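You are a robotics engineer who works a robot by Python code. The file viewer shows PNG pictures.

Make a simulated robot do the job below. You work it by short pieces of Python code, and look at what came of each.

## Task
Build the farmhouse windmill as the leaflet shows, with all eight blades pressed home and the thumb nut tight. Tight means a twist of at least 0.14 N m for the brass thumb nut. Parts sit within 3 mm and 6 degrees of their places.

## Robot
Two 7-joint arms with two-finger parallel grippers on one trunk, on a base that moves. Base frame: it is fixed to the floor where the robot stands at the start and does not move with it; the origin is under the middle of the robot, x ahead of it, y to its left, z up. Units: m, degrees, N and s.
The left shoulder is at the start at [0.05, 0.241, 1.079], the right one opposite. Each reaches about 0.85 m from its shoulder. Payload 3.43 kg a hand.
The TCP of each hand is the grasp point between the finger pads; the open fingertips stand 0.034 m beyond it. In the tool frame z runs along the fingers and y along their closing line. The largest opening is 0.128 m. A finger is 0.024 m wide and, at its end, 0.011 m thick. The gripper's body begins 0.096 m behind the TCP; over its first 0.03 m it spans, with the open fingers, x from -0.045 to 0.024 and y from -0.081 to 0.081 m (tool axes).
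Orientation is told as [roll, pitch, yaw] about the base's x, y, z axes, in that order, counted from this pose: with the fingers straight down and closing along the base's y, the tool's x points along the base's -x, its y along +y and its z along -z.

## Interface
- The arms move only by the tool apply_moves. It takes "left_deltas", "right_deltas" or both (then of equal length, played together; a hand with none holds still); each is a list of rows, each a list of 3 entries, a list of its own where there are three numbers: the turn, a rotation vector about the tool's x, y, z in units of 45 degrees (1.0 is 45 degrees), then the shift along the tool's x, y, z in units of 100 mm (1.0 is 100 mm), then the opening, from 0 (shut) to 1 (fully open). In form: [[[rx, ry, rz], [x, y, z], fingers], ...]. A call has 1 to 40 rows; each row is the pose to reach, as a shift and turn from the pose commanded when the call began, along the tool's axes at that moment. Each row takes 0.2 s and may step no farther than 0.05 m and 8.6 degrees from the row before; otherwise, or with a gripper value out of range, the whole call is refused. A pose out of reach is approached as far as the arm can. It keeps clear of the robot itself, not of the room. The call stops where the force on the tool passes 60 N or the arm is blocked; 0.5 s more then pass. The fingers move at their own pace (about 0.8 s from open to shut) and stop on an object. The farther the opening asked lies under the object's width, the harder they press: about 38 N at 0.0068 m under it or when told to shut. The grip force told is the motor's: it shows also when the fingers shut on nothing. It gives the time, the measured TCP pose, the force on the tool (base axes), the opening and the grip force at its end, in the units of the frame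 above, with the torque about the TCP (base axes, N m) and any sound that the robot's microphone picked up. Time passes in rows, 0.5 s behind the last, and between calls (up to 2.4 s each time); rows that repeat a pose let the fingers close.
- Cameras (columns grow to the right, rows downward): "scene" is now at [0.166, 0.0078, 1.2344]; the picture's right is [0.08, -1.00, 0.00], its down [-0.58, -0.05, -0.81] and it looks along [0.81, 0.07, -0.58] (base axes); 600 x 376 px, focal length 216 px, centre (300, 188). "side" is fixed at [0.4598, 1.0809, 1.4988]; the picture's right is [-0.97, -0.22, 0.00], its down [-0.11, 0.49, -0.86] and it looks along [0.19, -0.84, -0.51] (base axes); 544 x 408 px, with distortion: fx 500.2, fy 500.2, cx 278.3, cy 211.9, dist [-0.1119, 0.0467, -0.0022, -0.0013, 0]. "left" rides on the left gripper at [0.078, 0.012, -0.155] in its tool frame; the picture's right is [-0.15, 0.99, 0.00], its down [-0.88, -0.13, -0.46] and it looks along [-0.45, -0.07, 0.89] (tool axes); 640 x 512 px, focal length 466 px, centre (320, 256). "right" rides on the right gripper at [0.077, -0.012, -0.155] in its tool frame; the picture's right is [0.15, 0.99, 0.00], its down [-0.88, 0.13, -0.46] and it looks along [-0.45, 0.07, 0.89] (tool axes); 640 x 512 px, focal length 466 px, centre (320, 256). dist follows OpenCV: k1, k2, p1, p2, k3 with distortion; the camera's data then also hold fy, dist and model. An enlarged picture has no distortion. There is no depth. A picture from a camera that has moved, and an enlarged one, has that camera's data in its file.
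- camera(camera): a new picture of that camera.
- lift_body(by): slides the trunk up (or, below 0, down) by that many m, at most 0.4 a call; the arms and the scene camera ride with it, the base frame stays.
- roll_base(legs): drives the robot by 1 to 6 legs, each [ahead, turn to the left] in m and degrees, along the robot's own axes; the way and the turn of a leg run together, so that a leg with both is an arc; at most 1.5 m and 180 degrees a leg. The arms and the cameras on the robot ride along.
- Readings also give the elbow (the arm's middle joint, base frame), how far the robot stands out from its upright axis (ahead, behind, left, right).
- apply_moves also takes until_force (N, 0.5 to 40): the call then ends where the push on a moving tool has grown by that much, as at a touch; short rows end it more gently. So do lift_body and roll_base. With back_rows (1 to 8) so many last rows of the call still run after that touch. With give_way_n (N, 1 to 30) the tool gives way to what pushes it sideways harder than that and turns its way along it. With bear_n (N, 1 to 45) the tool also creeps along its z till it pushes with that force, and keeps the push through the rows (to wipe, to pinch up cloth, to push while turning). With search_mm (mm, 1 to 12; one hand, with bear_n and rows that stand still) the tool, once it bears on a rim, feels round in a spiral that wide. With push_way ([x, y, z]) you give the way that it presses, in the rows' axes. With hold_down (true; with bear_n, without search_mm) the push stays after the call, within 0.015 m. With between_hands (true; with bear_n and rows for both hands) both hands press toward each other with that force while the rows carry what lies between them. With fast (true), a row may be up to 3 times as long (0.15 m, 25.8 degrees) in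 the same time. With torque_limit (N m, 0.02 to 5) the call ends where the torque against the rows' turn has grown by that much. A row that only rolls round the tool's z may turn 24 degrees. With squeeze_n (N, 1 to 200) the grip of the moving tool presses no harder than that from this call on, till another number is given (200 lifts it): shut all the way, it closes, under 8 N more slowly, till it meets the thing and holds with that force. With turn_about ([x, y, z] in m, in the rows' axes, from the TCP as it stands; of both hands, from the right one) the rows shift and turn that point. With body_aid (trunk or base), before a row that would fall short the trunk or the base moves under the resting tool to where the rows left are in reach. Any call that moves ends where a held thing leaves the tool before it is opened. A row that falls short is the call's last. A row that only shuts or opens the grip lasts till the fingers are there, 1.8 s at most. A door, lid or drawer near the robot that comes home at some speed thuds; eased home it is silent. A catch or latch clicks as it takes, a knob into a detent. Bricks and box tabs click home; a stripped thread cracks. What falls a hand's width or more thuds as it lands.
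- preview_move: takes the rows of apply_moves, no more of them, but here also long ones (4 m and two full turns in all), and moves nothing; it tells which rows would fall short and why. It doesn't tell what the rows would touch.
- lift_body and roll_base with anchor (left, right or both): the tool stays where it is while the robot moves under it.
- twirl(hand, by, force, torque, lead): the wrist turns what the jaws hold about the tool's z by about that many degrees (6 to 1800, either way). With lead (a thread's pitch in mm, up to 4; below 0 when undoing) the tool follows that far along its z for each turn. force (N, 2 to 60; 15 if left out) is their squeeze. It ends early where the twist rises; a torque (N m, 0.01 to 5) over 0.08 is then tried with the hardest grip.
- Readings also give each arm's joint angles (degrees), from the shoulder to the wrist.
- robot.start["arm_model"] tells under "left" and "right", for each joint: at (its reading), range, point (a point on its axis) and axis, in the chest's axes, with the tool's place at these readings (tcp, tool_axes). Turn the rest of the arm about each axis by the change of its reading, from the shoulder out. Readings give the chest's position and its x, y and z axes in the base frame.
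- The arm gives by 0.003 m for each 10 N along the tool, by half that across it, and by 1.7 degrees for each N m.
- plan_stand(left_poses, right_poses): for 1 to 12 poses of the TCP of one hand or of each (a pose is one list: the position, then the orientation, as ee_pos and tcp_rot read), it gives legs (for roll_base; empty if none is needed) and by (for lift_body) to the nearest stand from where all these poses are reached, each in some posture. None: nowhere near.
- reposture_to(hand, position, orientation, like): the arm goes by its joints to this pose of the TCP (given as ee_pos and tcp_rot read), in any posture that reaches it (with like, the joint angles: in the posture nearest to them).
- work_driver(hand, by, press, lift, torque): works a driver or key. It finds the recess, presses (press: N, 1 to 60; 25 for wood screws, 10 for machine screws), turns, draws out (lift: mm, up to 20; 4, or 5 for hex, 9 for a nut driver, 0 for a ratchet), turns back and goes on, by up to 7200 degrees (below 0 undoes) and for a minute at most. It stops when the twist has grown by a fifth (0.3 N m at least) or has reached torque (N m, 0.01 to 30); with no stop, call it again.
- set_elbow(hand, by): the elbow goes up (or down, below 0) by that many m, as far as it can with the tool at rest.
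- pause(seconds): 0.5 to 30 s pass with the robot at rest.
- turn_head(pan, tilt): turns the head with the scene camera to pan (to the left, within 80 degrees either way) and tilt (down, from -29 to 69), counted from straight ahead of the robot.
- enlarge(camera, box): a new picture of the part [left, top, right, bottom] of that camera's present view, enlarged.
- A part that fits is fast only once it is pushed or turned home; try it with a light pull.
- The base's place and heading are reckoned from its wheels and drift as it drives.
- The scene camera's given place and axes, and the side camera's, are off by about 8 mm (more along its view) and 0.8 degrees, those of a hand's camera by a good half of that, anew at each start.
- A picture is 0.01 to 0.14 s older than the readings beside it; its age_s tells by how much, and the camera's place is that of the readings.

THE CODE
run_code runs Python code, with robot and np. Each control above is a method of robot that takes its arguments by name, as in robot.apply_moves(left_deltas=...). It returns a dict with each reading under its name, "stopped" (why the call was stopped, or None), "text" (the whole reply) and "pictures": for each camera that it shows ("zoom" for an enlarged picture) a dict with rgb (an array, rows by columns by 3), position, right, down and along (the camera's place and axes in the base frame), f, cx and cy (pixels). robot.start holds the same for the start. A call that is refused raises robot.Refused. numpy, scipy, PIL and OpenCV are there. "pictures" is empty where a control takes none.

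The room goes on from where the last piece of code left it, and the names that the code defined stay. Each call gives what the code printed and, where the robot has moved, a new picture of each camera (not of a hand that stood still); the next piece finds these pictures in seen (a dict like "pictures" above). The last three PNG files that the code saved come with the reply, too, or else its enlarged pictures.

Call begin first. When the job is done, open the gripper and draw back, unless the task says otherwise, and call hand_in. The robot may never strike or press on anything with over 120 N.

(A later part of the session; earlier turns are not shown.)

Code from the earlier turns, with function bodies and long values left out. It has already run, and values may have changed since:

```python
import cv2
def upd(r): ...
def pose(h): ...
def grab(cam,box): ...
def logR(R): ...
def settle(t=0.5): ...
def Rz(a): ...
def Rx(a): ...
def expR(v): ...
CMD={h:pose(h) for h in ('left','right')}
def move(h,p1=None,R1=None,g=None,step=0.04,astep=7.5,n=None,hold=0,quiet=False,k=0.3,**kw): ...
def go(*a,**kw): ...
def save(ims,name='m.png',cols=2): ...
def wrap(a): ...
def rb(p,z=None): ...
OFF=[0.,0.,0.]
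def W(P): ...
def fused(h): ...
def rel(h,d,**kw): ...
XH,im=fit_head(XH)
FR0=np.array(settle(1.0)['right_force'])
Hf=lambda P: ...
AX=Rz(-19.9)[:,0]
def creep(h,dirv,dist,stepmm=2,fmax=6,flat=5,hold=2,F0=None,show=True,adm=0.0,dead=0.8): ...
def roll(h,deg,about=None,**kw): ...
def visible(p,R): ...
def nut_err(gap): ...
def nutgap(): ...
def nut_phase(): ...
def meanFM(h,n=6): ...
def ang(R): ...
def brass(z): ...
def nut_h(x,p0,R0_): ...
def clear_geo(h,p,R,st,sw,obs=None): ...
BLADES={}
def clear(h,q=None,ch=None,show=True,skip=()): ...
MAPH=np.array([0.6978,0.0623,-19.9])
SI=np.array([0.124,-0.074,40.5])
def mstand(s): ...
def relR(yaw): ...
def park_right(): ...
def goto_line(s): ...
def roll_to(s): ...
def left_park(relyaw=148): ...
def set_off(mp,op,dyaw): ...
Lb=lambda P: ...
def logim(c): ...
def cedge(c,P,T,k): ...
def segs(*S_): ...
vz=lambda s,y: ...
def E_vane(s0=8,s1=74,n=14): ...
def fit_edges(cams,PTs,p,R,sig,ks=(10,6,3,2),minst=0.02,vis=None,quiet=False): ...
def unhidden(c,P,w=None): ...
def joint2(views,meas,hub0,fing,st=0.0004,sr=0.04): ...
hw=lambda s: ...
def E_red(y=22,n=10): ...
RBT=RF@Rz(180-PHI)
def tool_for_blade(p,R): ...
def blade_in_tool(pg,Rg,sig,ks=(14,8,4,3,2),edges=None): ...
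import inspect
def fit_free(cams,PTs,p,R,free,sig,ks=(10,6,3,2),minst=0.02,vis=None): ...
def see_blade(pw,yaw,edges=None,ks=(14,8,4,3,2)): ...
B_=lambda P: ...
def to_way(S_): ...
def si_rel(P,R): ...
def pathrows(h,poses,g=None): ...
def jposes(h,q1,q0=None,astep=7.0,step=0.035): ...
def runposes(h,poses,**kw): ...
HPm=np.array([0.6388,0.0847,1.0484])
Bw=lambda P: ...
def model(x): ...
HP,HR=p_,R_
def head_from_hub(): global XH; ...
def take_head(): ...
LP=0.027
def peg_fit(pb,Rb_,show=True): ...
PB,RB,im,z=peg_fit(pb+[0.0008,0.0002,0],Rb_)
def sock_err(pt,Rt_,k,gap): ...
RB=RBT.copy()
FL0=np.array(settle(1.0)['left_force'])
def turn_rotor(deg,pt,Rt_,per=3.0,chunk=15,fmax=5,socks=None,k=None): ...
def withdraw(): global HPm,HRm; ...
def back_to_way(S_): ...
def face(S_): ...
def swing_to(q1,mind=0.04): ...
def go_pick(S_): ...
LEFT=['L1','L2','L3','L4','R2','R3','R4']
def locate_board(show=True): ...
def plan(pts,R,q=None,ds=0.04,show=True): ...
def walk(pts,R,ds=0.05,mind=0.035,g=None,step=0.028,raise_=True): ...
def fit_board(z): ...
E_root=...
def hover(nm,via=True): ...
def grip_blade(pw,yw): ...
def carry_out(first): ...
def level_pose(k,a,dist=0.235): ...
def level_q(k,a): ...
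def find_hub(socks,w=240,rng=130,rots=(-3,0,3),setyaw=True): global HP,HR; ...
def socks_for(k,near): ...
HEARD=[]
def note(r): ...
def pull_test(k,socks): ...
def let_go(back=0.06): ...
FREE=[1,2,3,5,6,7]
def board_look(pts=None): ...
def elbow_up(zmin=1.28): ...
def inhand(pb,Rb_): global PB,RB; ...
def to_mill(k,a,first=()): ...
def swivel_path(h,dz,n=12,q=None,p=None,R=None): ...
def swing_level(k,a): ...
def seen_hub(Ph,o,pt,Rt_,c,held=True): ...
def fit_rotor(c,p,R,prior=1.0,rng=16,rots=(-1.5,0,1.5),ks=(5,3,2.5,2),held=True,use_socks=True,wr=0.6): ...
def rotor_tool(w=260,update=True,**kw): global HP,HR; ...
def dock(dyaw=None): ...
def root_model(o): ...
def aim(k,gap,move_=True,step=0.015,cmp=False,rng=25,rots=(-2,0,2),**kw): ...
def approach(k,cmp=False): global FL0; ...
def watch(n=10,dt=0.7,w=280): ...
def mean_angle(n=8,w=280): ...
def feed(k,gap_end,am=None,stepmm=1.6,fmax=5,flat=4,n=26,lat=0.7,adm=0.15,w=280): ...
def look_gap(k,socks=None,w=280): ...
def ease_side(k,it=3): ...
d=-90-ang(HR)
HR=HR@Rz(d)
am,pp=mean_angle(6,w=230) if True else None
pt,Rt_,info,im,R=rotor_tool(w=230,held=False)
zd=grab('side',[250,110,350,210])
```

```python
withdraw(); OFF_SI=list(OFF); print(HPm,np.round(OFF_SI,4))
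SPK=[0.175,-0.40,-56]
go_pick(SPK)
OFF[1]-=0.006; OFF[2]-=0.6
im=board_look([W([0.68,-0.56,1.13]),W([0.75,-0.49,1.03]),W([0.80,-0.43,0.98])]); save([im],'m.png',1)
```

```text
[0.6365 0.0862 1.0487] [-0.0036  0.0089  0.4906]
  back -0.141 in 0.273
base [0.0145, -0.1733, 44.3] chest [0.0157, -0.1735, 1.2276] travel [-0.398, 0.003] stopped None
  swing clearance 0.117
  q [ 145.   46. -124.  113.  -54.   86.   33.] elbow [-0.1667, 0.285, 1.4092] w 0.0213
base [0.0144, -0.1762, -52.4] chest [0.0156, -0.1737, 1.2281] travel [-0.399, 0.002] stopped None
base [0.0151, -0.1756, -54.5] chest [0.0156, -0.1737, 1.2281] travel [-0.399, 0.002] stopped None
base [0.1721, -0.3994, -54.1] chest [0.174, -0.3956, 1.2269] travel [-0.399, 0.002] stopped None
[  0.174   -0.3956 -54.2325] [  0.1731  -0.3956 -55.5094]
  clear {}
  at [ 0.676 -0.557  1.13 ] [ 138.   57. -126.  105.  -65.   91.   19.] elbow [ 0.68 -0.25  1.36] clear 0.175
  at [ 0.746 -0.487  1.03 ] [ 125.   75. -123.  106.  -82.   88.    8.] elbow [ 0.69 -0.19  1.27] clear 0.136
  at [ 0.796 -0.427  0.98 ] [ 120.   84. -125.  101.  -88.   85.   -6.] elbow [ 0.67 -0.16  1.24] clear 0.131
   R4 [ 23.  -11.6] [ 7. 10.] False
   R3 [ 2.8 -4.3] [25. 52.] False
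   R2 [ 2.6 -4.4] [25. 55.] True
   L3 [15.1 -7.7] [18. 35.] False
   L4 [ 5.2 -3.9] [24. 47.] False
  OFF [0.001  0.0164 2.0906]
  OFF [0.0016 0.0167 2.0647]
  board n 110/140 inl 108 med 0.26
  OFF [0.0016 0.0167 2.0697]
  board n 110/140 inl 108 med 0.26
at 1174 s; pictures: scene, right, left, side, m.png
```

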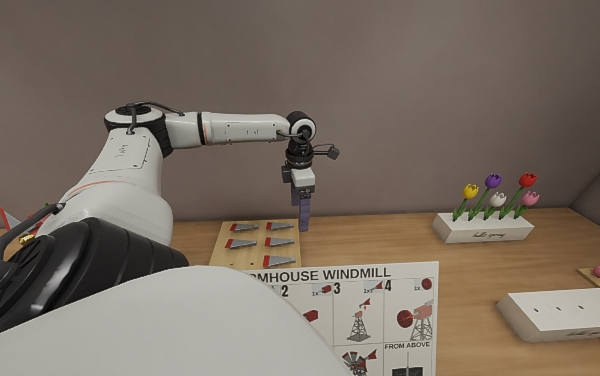

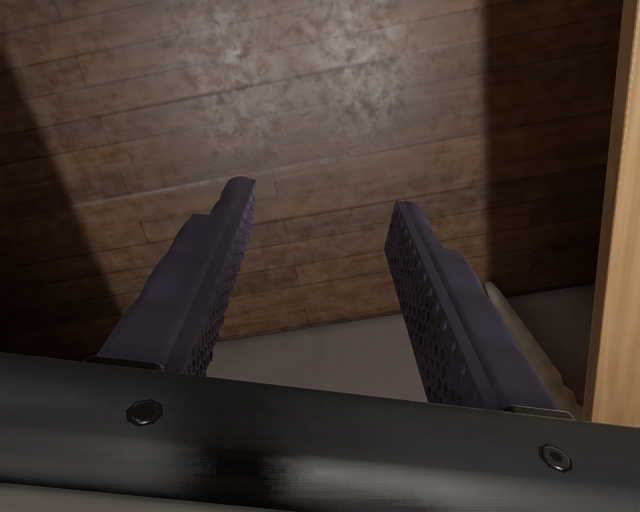

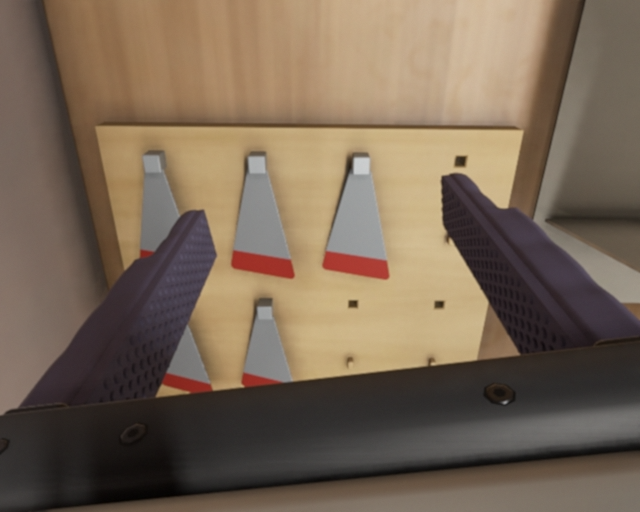

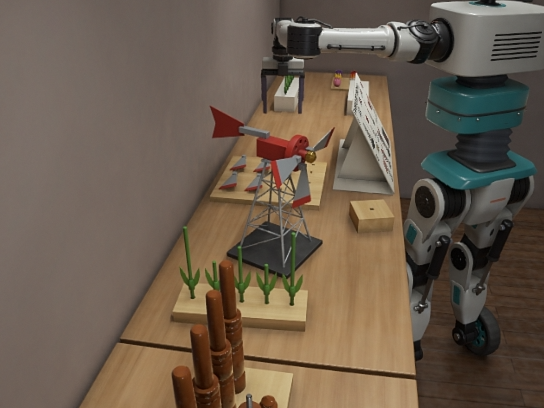

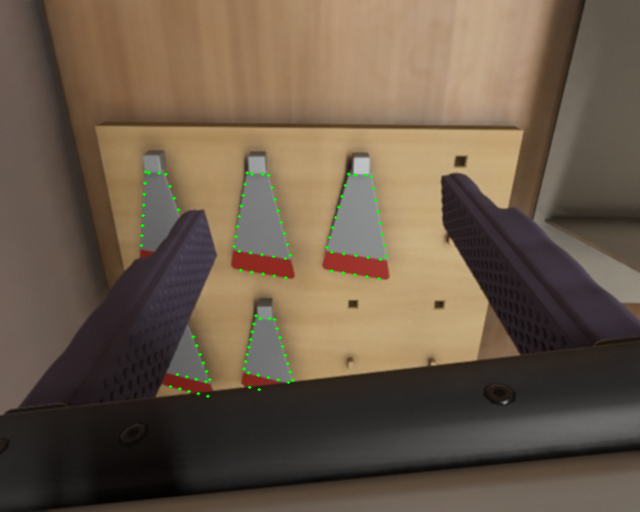

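```python
LEAN=1.5
def tool_at(pw,yw): return tool_for_blade(pw,Rz(yw)@Rx(-LEAN))
pw=W(BLADES['L4']); yw=92.9+OFF[2]; tp,Rt=tool_at(pw,yw); NW=Rz(yw-90)[:,0]; print(tp,NW,Rt[:,2])
move('left',g=0.25,hold=2,quiet=True)
walk([tp-NW*0.05+[0,-0.03,0.09],tp-NW*0.025+[0,0,0.025]],Rt,mind=0.01); elbow_up(1.22); settle()
F0=np.array(settle(1.0)['left_force'])
zd=grab('side',[215,90,295,170])
r=rel('left',NW*0.019,step=0.005,until_force=3,quiet=True); print(r['stopped'],(pose('left')[0]-tp)@NW)
if not r['stopped']:
    log=creep('left',NW,0.009,stepmm=1.5,fmax=2.5,flat=4,hold=1,F0=F0)
print('beyond the grip place by',(fused('left')[0]-tp)@NW)
zd2=grab('side',[215,90,295,170]); save([zd['rgb'],zd2['rgb']])
go('left',tp+[0,0,0.022]-NW*0.001,Rt,step=0.004)
```

```text
[ 0.9125 -0.2665  0.8238] [0.9962 0.0866 0.    ] [ 0.0261  0.0023 -0.9997]
  at [ 0.863 -0.301  0.914] [ 114.   98. -124.   89.  -94.   78.  -29.] elbow [ 0.64 -0.1   1.21] clear 0.059
  at [ 0.888 -0.269  0.849] [ 106.   92. -133.   77.  -86.   62.  -37.] elbow [ 0.65 -0.12  1.21] clear 0.035
  clear {'leaflet': (0.144, 'upper'), 'tower': (0.101, 'upper'), 'wall': (0.035, 'body')}
None -0.00694740464356407
  cmd 1.5 moved 1.3 axial -0.7 lat [-0.1  0.6 -0.7] M [-0.02, 0.0, 0.03]
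  cmd 3.0 moved 2.0 axial -1.3 lat [ 0.  -0.  -0.4] M [0.01, 0.0, 0.05]
  cmd 4.5 moved 4.3 axial -1.1 lat [-0.1  1.1  0.3] M [-0.03, 0.01, 0.05]
  cmd 6.0 moved 6.6 axial -1.3 lat [ 0.  -0.3 -1.2] M [0.01, 0.01, 0.06]
  cmd 7.5 moved 8.6 axial -0.8 lat [-0.   0.1 -0.5] M [0.02, 0.02, -0.01]
  cmd 9.0 moved 9.0 axial -0.7 lat [-0.   0.1 -0.6] M [0.0, -0.01, 0.0]
beyond the grip place by 0.0017268136829262316
at 1187 s; pictures: scene, left, side, m.png
```

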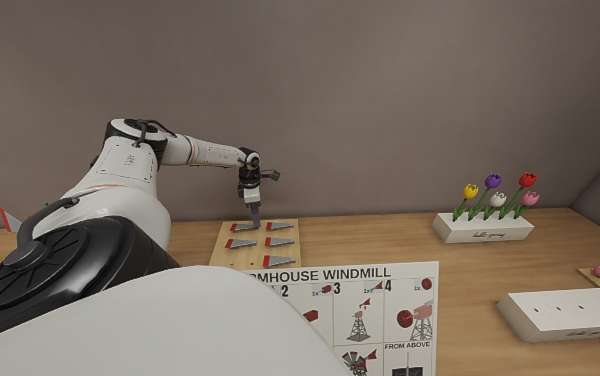

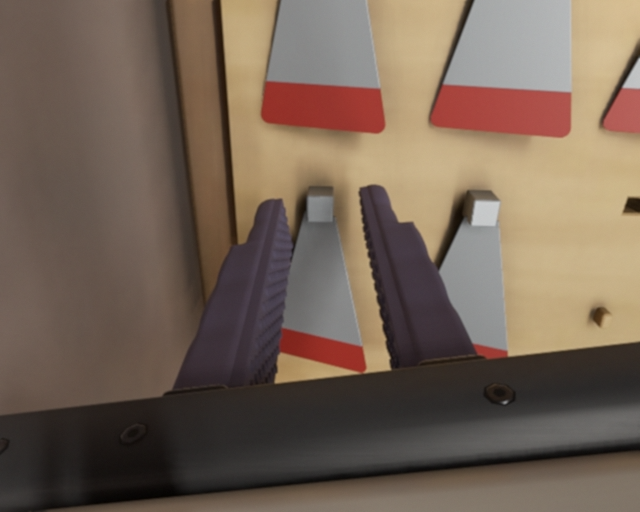

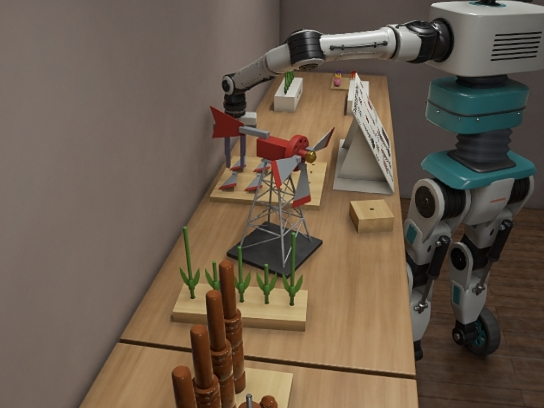

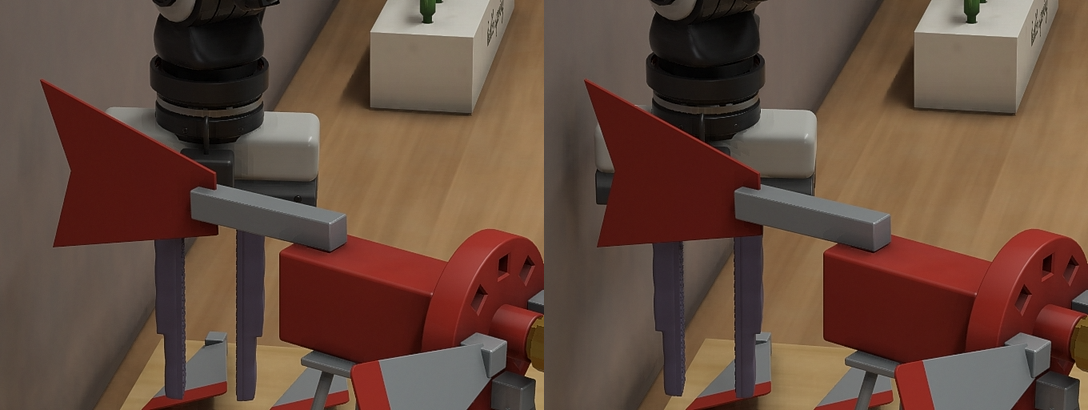

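```python
src=inspect.getsource(grip_blade).replace("tool_for_blade(pw,Rz(yw))","tool_at(pw,yw)"); exec(src); GRIP_SRC=src
settle(); pw,yw,ims=see_blade(pw,yw,E_root,ks=(20,14,8,4,3,2))
pb,Rb_,ims2=grip_blade(pw,yw); ims3=inhand(pb,Rb_); ims3=inhand(PB,RB); save(ims2+ims3); LEFT.remove('L4')
```

```text
n 61/84 inl 57 med 0.31 root in tool [-2.4 -3.  52.4] rot [-1.7 -0.3 -0.2] world [ 0.9138 -0.2624  0.794 ] 95.2
  servo err mm [ 0.6  0.  -0.1] deg [-0.06  0.28 -0.2 ]
   n 57/84 inl 55 med 0.28 root in tool [-0.5  0.4 29.7] rot [-1.2 -0.2  0.3] world [ 0.914  -0.2632  0.794 ] 94.6
  servo err mm [-0.4 -0.1  0.4] deg [ 0.45  0.05 -0.01]
   n 52/84 inl 52 med 0.26 root in tool [-0.9  0.1 30.2] rot [-1.5  0.2  0.1] world [ 0.9136 -0.2634  0.794 ] 94.5
  before closing F [ 0.4 -1.3 -0.2]
  width 0.0135 F [ 1.  -1.1  0.6]
  pull [np.float64(0.9), np.float64(1.4), np.float64(1.5), np.float64(0.5), np.float64(1.4), np.float64(0.6)]
  in hand n 47/57 inl 44 med 0.25 [-1.2   0.04 30.22] rot [-2.7  0.2 -1.1] tip [-1.09  1.32 57.18] w 0.0135
  in hand n 46/57 inl 45 med 0.28 [-1.2   0.06 30.21] rot [-2.7  0.2 -1.4] tip [-1.1   1.35 57.18] w 0.0135
at 1206 s; pictures: scene, left, side, m.png
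```

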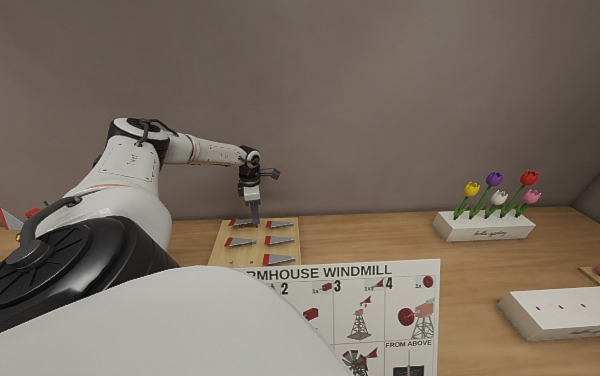

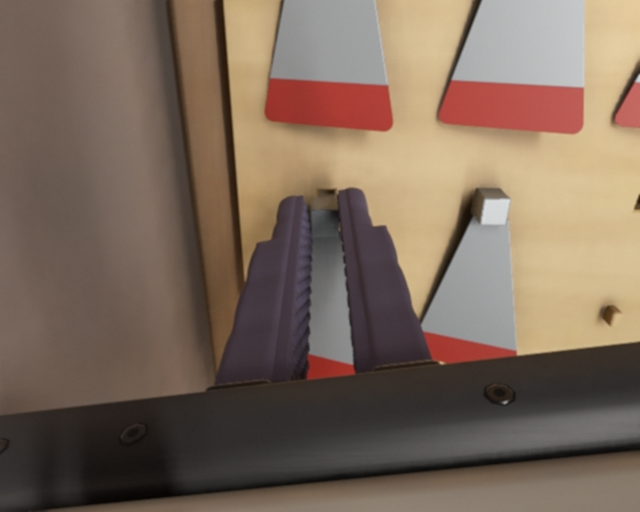

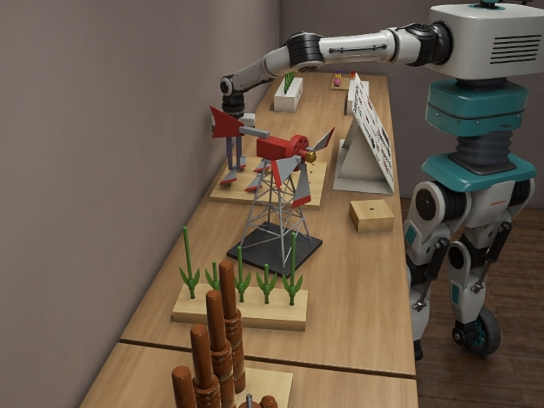

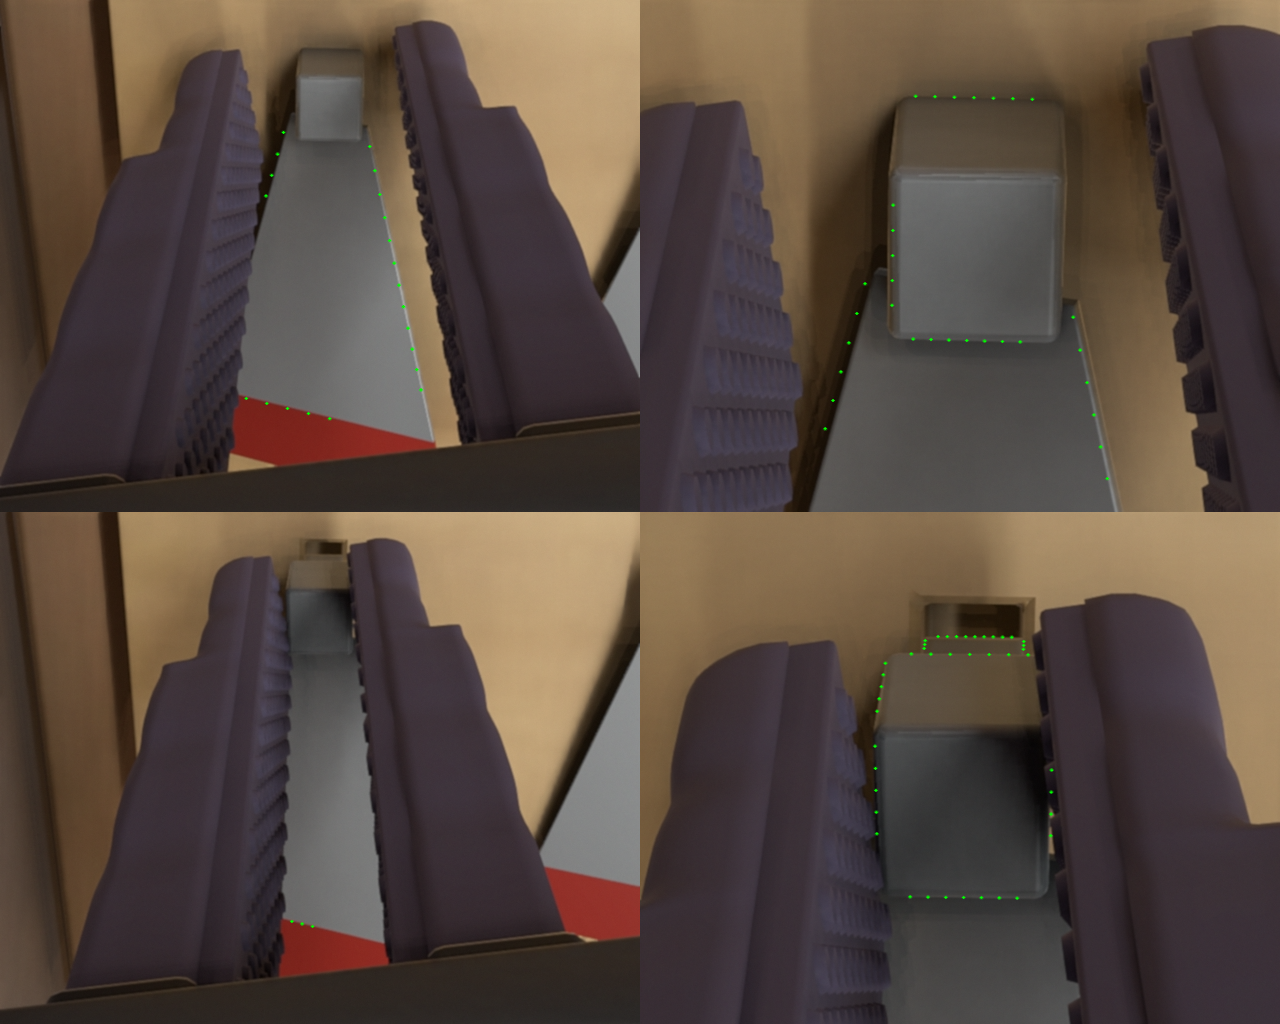

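```python
def to_mill(k,a,first=()):
    Rt=CMD['left'][1]
    walk(list(first)+[W([0.74,-0.50,1.04]),W([0.68,-0.57,1.135])],Rt,mind=0.03)
    go('left',rb([0.38,0.22,1.16]),relR(159),step=0.03); clear('left')
    back_to_way(SI); face(SI); OFF[:]=OFF_SI
    swing_level(k,a); upd(robot.turn_head(pan=-15,tilt=28)); settle()
    dy,im,info=find_hub(FREE,rots=(-6,-3,0,3,6)); ims=inhand(PB,RB); save([im,ims[1]]); return dy
p0,Rt=CMD['left']; go('left',p0+[0,0,0.02]-NW*0.003,Rt,step=0.01); go('left',p0+[0,0,0.05]-NW*0.03,Rt,step=0.015)
dy=to_mill(2,-90.7,[W([0.82,-0.38,0.96])])
```

```text
at [ 0.828 -0.359  0.96 ] [ 109.   94. -112.   98.  -93.   87.  -17.] elbow [ 0.65 -0.11  1.21] clear 0.095
  at [ 0.752 -0.482  1.04 ] [ 111.   77. -103.  106.  -85.   95.    7.] elbow [ 0.69 -0.19  1.25] clear 0.14
  at [ 0.695 -0.554  1.135] [ 119.   61. -100.  101.  -74.  103.   19.] elbow [ 0.7  -0.27  1.3 ] clear 0.153
  clear {}
  back -0.273 in 0.143
base [0.0143, -0.1792, -53.5] chest [0.0154, -0.1777, 1.2203] travel [-0.391, 0.01] stopped None
base [0.0178, -0.18, 44.3] chest [0.0157, -0.178, 1.2203] travel [-0.391, 0.01] stopped None
  elbow [-0.1639, 0.2919, 1.3815] [139.3, 48.8, -116.3, 112.1, -56.9, 90.9, 35.5]
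  clear {}
  level q [  75.   42. -106.  127.  -51.  -30.  126.] blade tip robot x min 0.287 y min -0.126 z 1.05 1.18
  swing clearance 0.182
  q [ 109.   43. -116.  121.  -47.   21.   80.] elbow [-0.0936, 0.3327, 1.2901] w 0.0135
  level q [  75.   42. -106.  127.  -51.  -30.  126.] blade tip robot x min 0.301 y min -0.128 z 1.09 1.18
  swing clearance 0.134
  q [ 57.  44. -87. 127. -37. -21. 104.] elbow [-0.1103, 0.3169, 1.0928] w 0.0135
  hub score 0.120 inl 97/100 rms 0.14 shift [ 0.2 -1.8 -2.4] rot [-0.3 -0.9 -1.4] dyaw -0.4
  in hand n 47/57 inl 45 med 0.33 [-1.08  0.01 30.22] rot [-2.6  0.1 -1.6] tip [-1.03  1.24 57.19] w 0.0135
at 1236 s; pictures: scene, right, left, side, m.png
```

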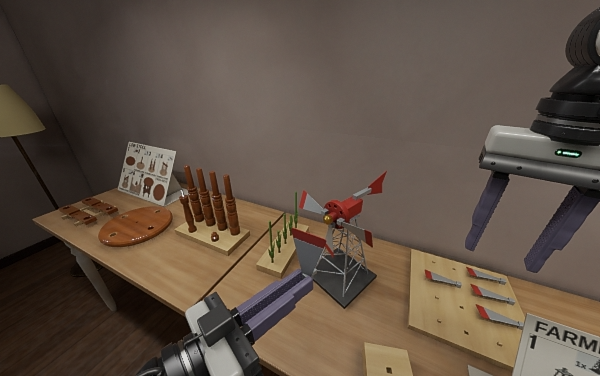

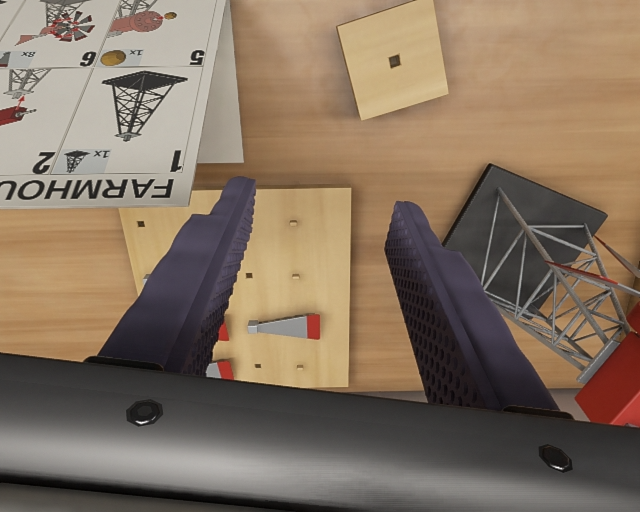

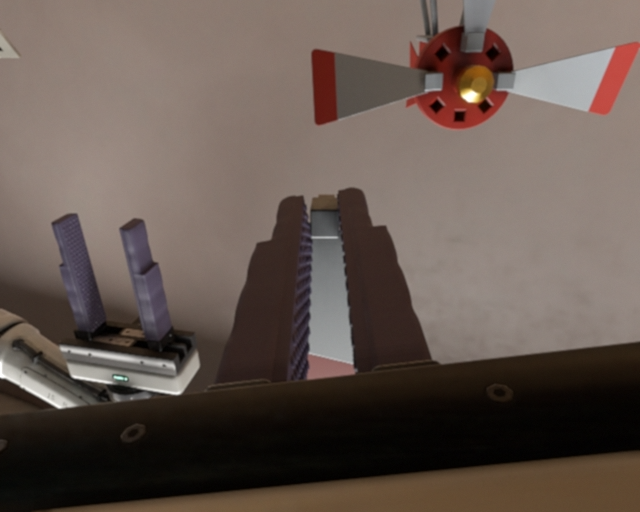

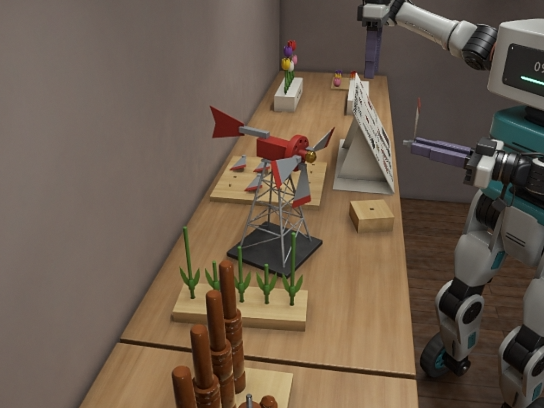

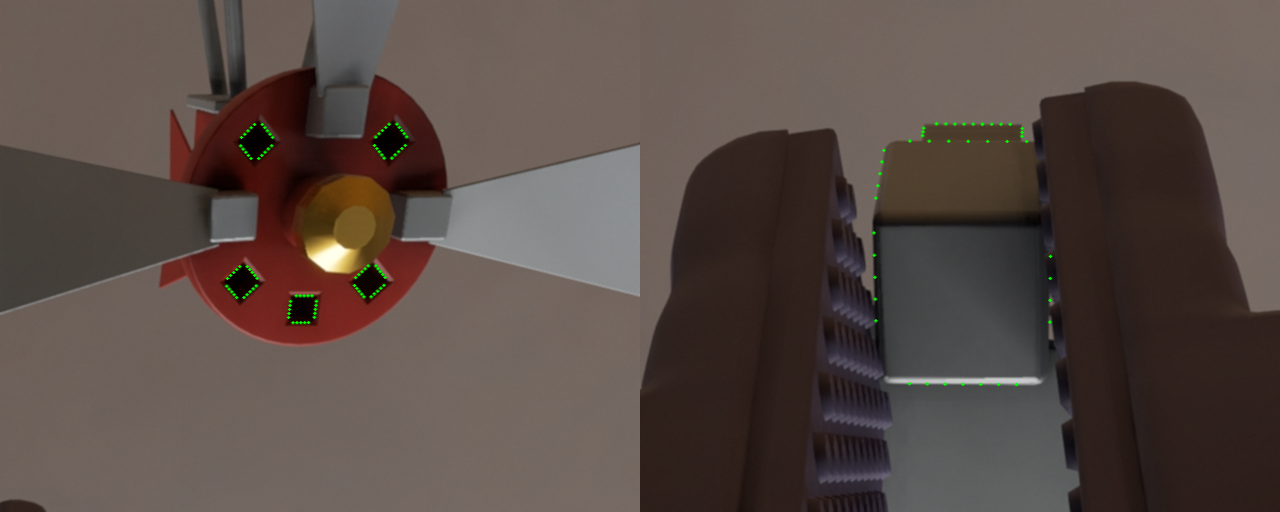

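```python
elbow_up(1.17)
dock(0.3)
dy,im,info=find_hub(FREE,rng=70); set_off(HPm,HP,dy)
head_from_hub(); take_head(); print(XH,Hf(HP))
approach(2)
```

```text
elbow [-0.0721, 0.334, 1.1701] [80.3, 40.6, -111.9, 127.3, -53.1, -33.5, 130.8]
  clear {}
  OFF [-0.0044  0.0069  0.3   ]
base [0.017, -0.1749, 46.3] chest [0.0168, -0.1771, 1.2192] travel [-0.391, 0.01] stopped None
base [0.1193, -0.0668, 46.6] chest [0.1204, -0.0669, 1.2193] travel [-0.391, 0.01] stopped None
[ 0.1204 -0.0669 46.3614] [ 0.1189 -0.0701 40.8   ]
  hub score 0.120 inl 89/100 rms 0.22 shift [ 0.2  0.9 -1.4] rot [-1.  -1.9  2.5] dyaw 3.3
  OFF [0.0109 0.0116 3.3365]
  head guess [  0.691    0.0757   1.0658 -16.5635]
fit n=84 inl=82 med=0.19
head [  0.6932   0.0712   1.0642 -19.5291]
  servo err mm [0.2 0.2 0.1] deg [-0.07 -0.02 -0.26]
  right width 0.0357
  right net force [-0.3  0.6  3.5] M [-0.04, 0.04, -0.02]
[  0.6932   0.0712   1.0642 -19.5291] [-66.3   0.3 -16.9]
  in hand n 47/57 inl 45 med 0.36 [-1.04  0.01 30.22] rot [-2.6  0.  -2. ] tip [-1.02  1.21 57.19] w 0.0135
  hub score 0.097 s100/100 r83/86 rms 0.34 ang -91.5 | peg radial,tang,gap [  4.3   30.84 142.81] rot [4.63 0.91 1.15]
  hub score 0.108 s100/100 r96/98 rms 0.35 ang -91.5 | peg radial,tang,gap [-1.37 -1.69 58.94] rot [ 0.03 -0.15  0.01]
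  in hand n 48/57 inl 47 med 0.64 [-1.11 -0.06 30.22] rot [-2.7  1.2 -0.6] tip [-0.53  1.22 57.18] w 0.0135
  hub score 0.107 s95/95 r91/91 rms 0.34 ang -91.5 | peg radial,tang,gap [-1.14  0.97 28.81] rot [ 0.    1.13 -1.34]
  hub score 0.106 s84/85 r89/90 rms 0.32 ang -91.5 | peg radial,tang,gap [ 0.18  0.74 11.81] rot [0.08 0.33 0.02]
  hub score 0.102 s80/81 r88/90 rms 0.33 ang -91.5 | peg radial,tang,gap [1.55 0.43 4.57] rot [ 0.04 -0.41 -0.06]
  F [-0.6  0.6  0.6] [76.3, 15.6, -105.0, 102.9, -53.0, -29.1, 135.1]
at 1267 s; pictures: scene, right, left, side, h.png, m.png
```

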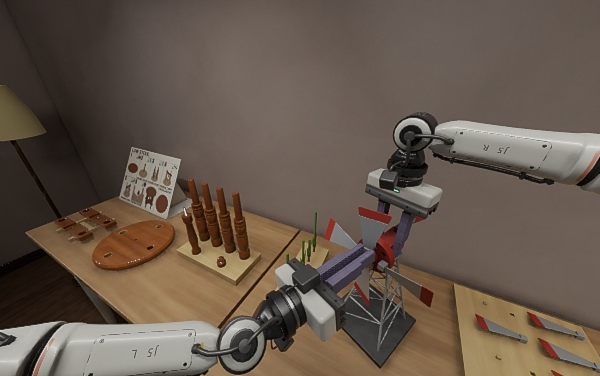

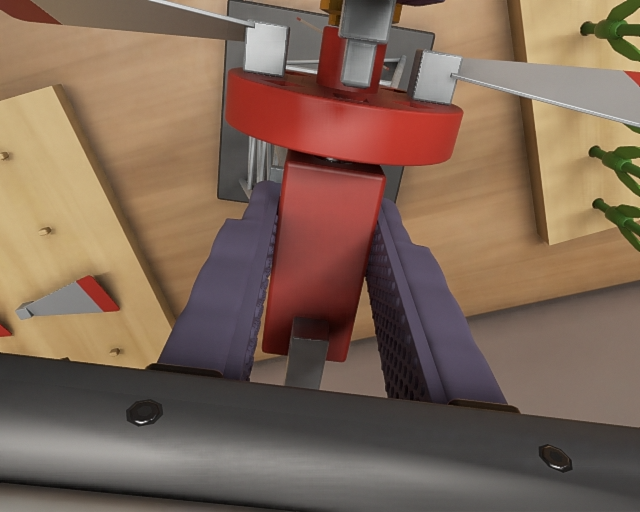

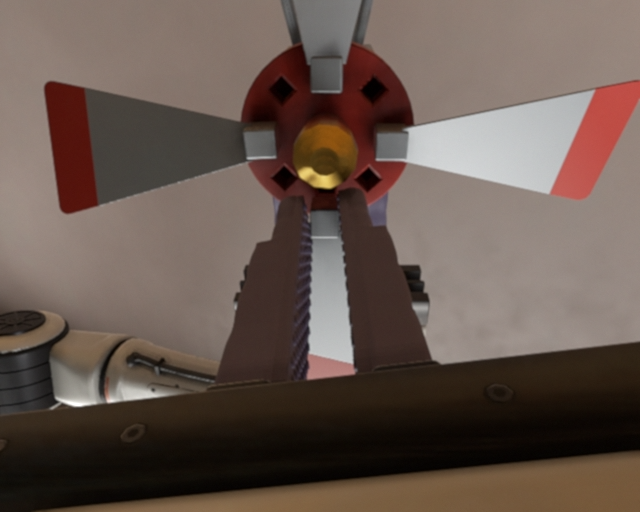

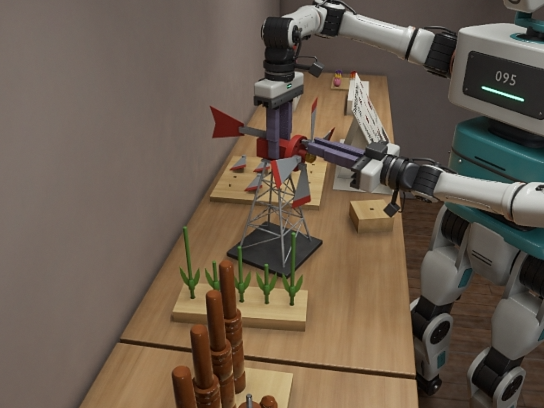

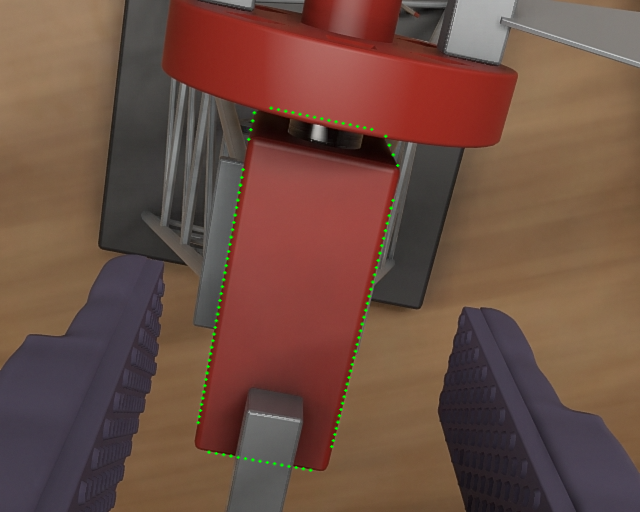

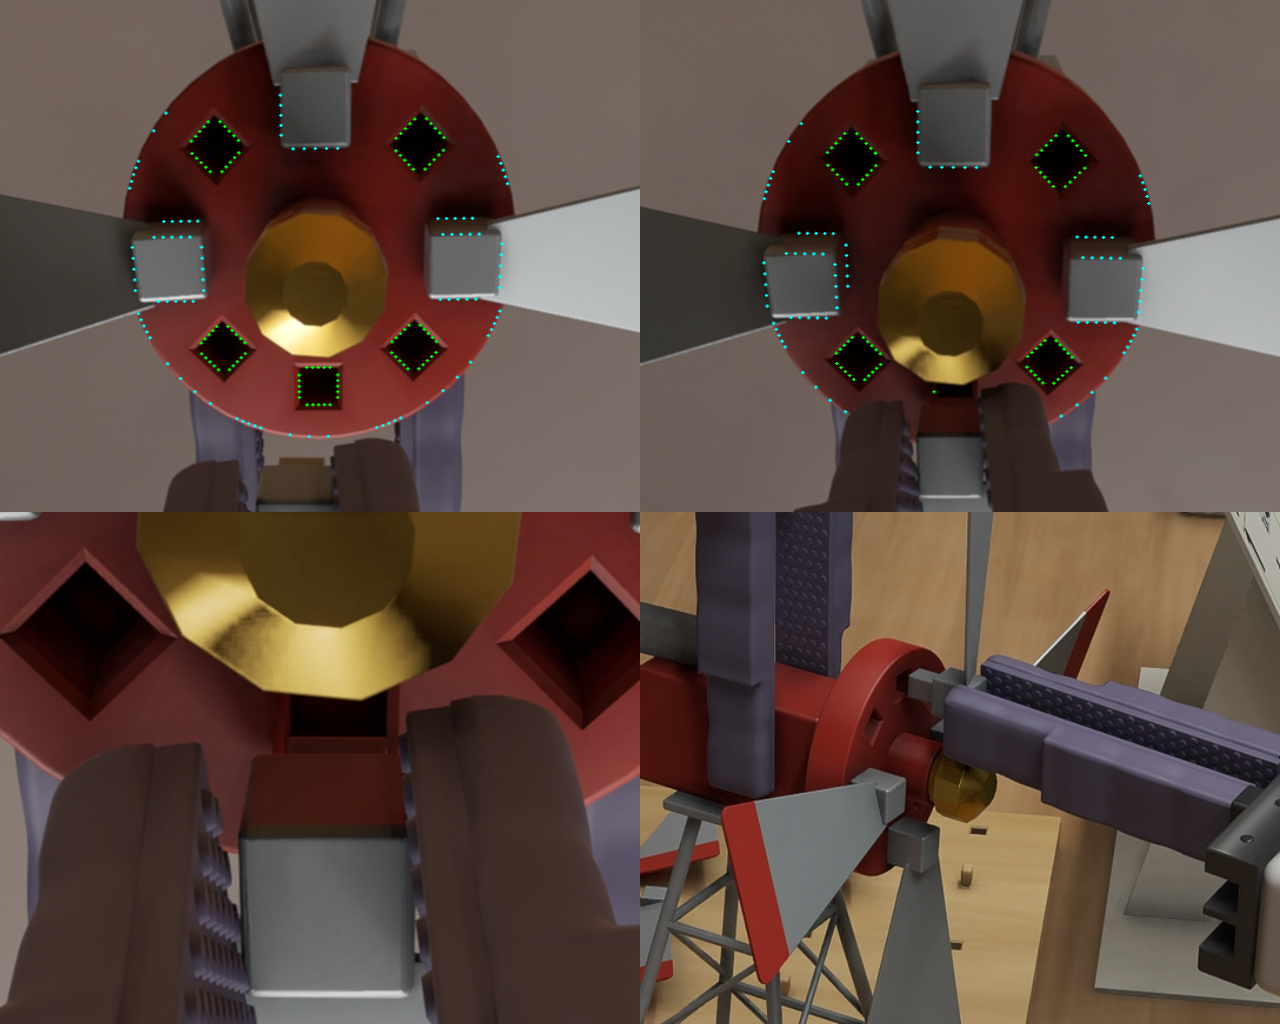

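```python
set_off([MAPH[0],MAPH[1]+0.0012],XH[:2],XH[3]-MAPH[2])
PB=np.array([-1.06,0.01,30.22])*1e-3; RB=expR(np.radians([-2.6,0.05,-1.4]))@RBT; print((PB+RB@[0,0,-LP])*1e3)
src=inspect.getsource(approach).replace("cmp=cmp); inhand(PB,RB)","cmp=cmp)").replace("    inhand(PB,RB)\n",""); exec(src); APPROACH_SRC=src
aim(2,0.004,w=280,step=0.004); HEARD.clear()
e,Ft,im=feed(2,-0.0135); print(HEARD)
zd=grab('side',[280,125,330,175]); save([im,cv2.resize(zd['rgb'],(640,512))])
```

```text
OFF [-0.0029  0.0077  0.3709]
[-1.0215  1.2344 57.1922]
  hub score 0.104 s80/81 r87/90 rms 0.32 ang -91.5 | peg radial,tang,gap [2.03 0.53 4.59] rot [ 0.08 -1.55  0.72]
  peg [-0.7  0.2  5. ] rot [ 0.   0.2 -0.1] ang -91.5 F tool [-0.5 -0.7 -1.3] R ax 0.1 w 0.0135  s80/80 r88/90 rms 0.32
  peg [ 0.4 -0.4  2.3] rot [ 0.1  0.1 -0.1] ang -91.6 F tool [-1.1 -0.2 -0.7] R ax 0.4 w 0.0135  s80/80 r91/91 rms 0.34
  peg [0.5 0.3 0.5] rot [ 0.1  0.1 -0.1] ang -91.6 F tool [-0.2 -0.8 -0.9] R ax -0.2 w 0.0135  s77/78 r89/92 rms 0.35
  peg [ 0.4  0.3 -0.3] rot [0.  0.1 0.1] ang -91.7 F tool [-0.2 -0.4 -1.7] R ax 0.8 w 0.0135  s80/80 r92/92 rms 0.35
  peg [-0.5  0.4 -0.7] rot [ 0.1  0.1 -0.9] ang -90.8 F tool [-1.  -0.4 -0.6] R ax 0.4 w 0.0135  s74/74 r91/91 rms 0.35
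  peg [-0.4 -0.2 -2.8] rot [ 0.   0.1 -0.2] ang -91.4 F tool [-0.4  0.3 -1.1] R ax -0.1 w 0.0135  s76/78 r89/90 rms 0.35
  peg [-0.3 -0.2 -3.9] rot [ 0.   0.1 -0.1] ang -91.6 F tool [ 0.2  0.4 -1.1] R ax 0.4 w 0.0135  s72/76 r91/91 rms 0.38
  peg [-0.2 -0.1 -5.2] rot [-0.1  0.1  2.1] ang -93.8 F tool [-0.8 -0.1 -0.3] R ax 0.3 w 0.0135  s70/75 r94/96 rms 0.37
  peg [-0.   0.2 -7. ] rot [0.  0.1 0.4] ang -92.1 F tool [-0.5  1.  -0.9] R ax 0.3 w 0.0135  s68/72 r90/92 rms 0.39
  peg [-0.1 -0.1 -8.9] rot [-0.1  0.1  1.5] ang -93.2 F tool [-1.2  0.2 -0.8] R ax 0.3 w 0.0135  s67/74 r94/96 rms 0.35
  | heard: snap
  peg [ -0.2   0.  -10.7] rot [-0.4 -0.7  0.1] ang -91.8 F tool [-0.2 -0.3 -0.9] R ax -0.3 w 0.0135  s66/73 r95/97 rms 0.38
  peg [ -0.1  -0.  -10.7] rot [-0.5 -0.9  0.1] ang -91.7 F tool [-1.4  1.1 -3.8] R ax 0.9 w 0.0135  s61/68 r86/90 rms 0.38
  peg [  0.2   0.  -10.7] rot [-0.3 -1.7  0.1] ang -91.8 F tool [-2.2  0.9 -8.3] R ax 2.7 w 0.0135  s63/70 r90/91 rms 0.38
['heard: snap']
at 1281 s; pictures: scene, left, side, m.png
```

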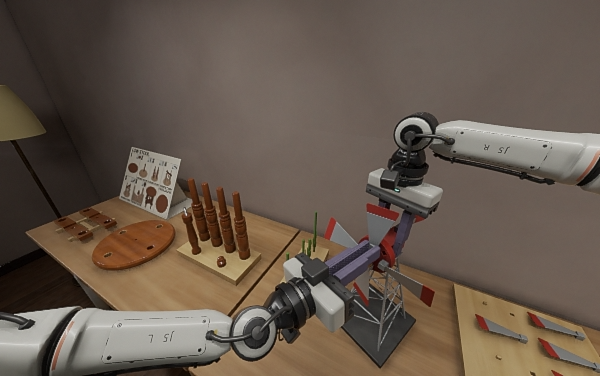

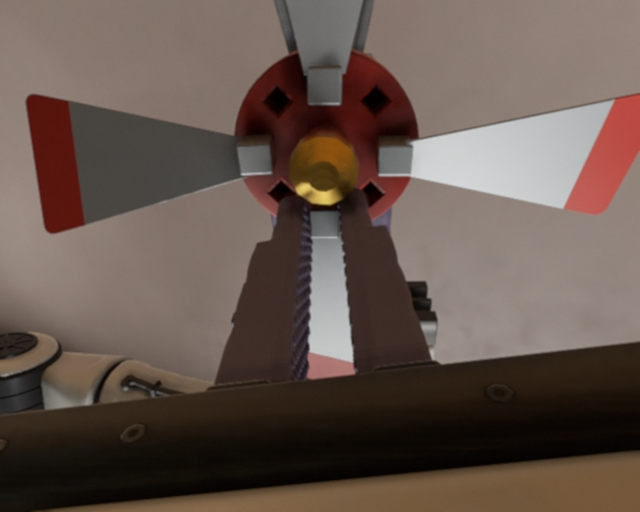

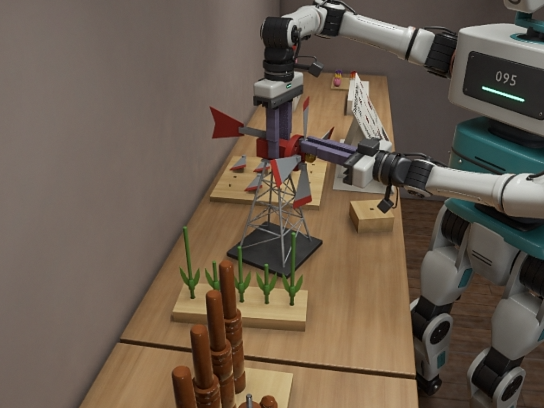

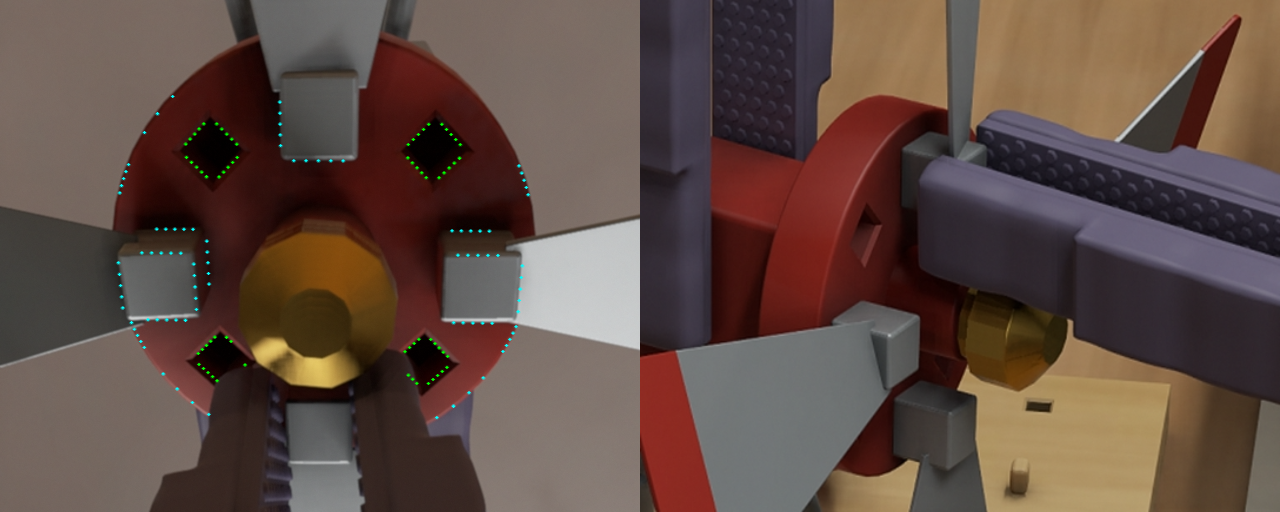

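```python
e,Ft,pt,Rt_,im=pull_test(2,None)
for tgt in (-113,-135):
    d=tgt-ang(HR); turn_rotor(d,pt,Rt_); HR=HR@Rz(d); e,Ft,pt,Rt_,im=look_gap(2)
ease_side(2)
let_go(); FREE.remove(2)
am,pp=mean_angle(6,w=230)
pt,Rt_,info,im,R=rotor_tool(w=230,held=False); print(info,Hf(HP))
zd=grab('side',[250,100,360,210]); save([im,cv2.resize(zd['rgb'],(640,512))])
```

```text
peg [  0.2   0.  -10.8] rot [-0.3 -1.6  0.2] ang -91.8 F tool [-0.1  0.6 -3.5] hub [-65.1  -0.4 -17. ]  s62/68 r87/88 rms 0.37
  peg [  0.2   0.1 -10.8] rot [-0.3 -1.5  0.2] ang -91.8 F tool [-0.6  0.7 -1. ] hub [-65.2  -0.3 -17. ]  s60/69 r85/88 rms 0.37
  peg [  0.1   0.1 -10.7] rot [-0.1 -1.4  0.2] ang -91.9 F tool [ 0.4  2.1 -0.3] hub [-65.8  -0.7 -16.8]  s64/71 r87/89 rms 0.37
  peg [ -0.2   0.1 -10.6] rot [-0.2 -0.7  0.1] ang -91.7 F tool [0.3 0.4 0.6] hub [-66.2  -0.7 -17.4]  s62/69 r85/89 rms 0.37
  peg [ -0.7   0.2 -10.3] rot [0.1 0.3 0. ] ang -91.6 F tool [-0.4  0.4  3. ] hub [-66.5  -1.3 -16.1]  s65/74 r90/91 rms 0.38
  holds: True
  peg [ -0.7   0.2 -10.4] rot [0.1 0.5 0. ] ang -91.7 F tool [ 1.2  0.4 -0. ] hub [-66.5  -0.6 -17. ]  s62/67 r87/90 rms 0.38
  turned -15.0 F [-0.6  0.8 -0.9] M [0.04, 0.09, -0.01] q [  84.   11. -111.  102.  -47.  -33.  123.]
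  turned -21.3 F [-2.   0.7 -2.1] M [0.04, 0.14, -0.01] q [  87.    9. -114.  102.  -47.  -36.  119.]
  peg [ -0.8   0.2 -10.5] rot [ 0.   0.6 -0. ] ang -113.0 F tool [ 0.3  0.3 -0.2] hub [-66.3   0.2 -17.7]  s65/67 r84/90 rms 0.38
  turned -15.0 F [ 0.1  1.3 -1.4] M [0.02, 0.12, 0.02] q [  90.    7. -118.  103.  -45.  -40.  106.]
  turned -22.0 F [ 0.  -0.2 -1.8] M [0.01, 0.13, -0.02] q [  92.    6. -120.  103.  -44.  -42.  101.]
  peg [ -0.7   0.4 -10.4] rot [ 0.5  0.5 -0. ] ang -134.7 F tool [ 1.2 -0.4 -0.3] hub [-66.6   0.2 -16.2]  s65/71 r88/93 rms 0.36
  peg [ -0.7   0.4 -10.4] rot [ 0.8  0.6 -0. ] ang -134.7 F tool [ 1.3 -1.3 -0.3] hub [-66.5   0.4 -16.1]  s64/70 r91/97 rms 0.36
  peg [ -0.8   0.4 -10.2] rot [ 0.8  0.6 -0.1] ang -134.7 F tool [ 0.4  0.1 -1.2] hub [-66.4   0.3 -16.1]  s65/72 r93/97 rms 0.37
  angles [-135.2 -135.3 -134.4 -135.4 -135.2 -134.4]
score 0.107 s80/80 r104/111 rms 0.37 [-65.8  -0.4 -16.7]
at 1308 s; pictures: scene, left, side, m.png
```

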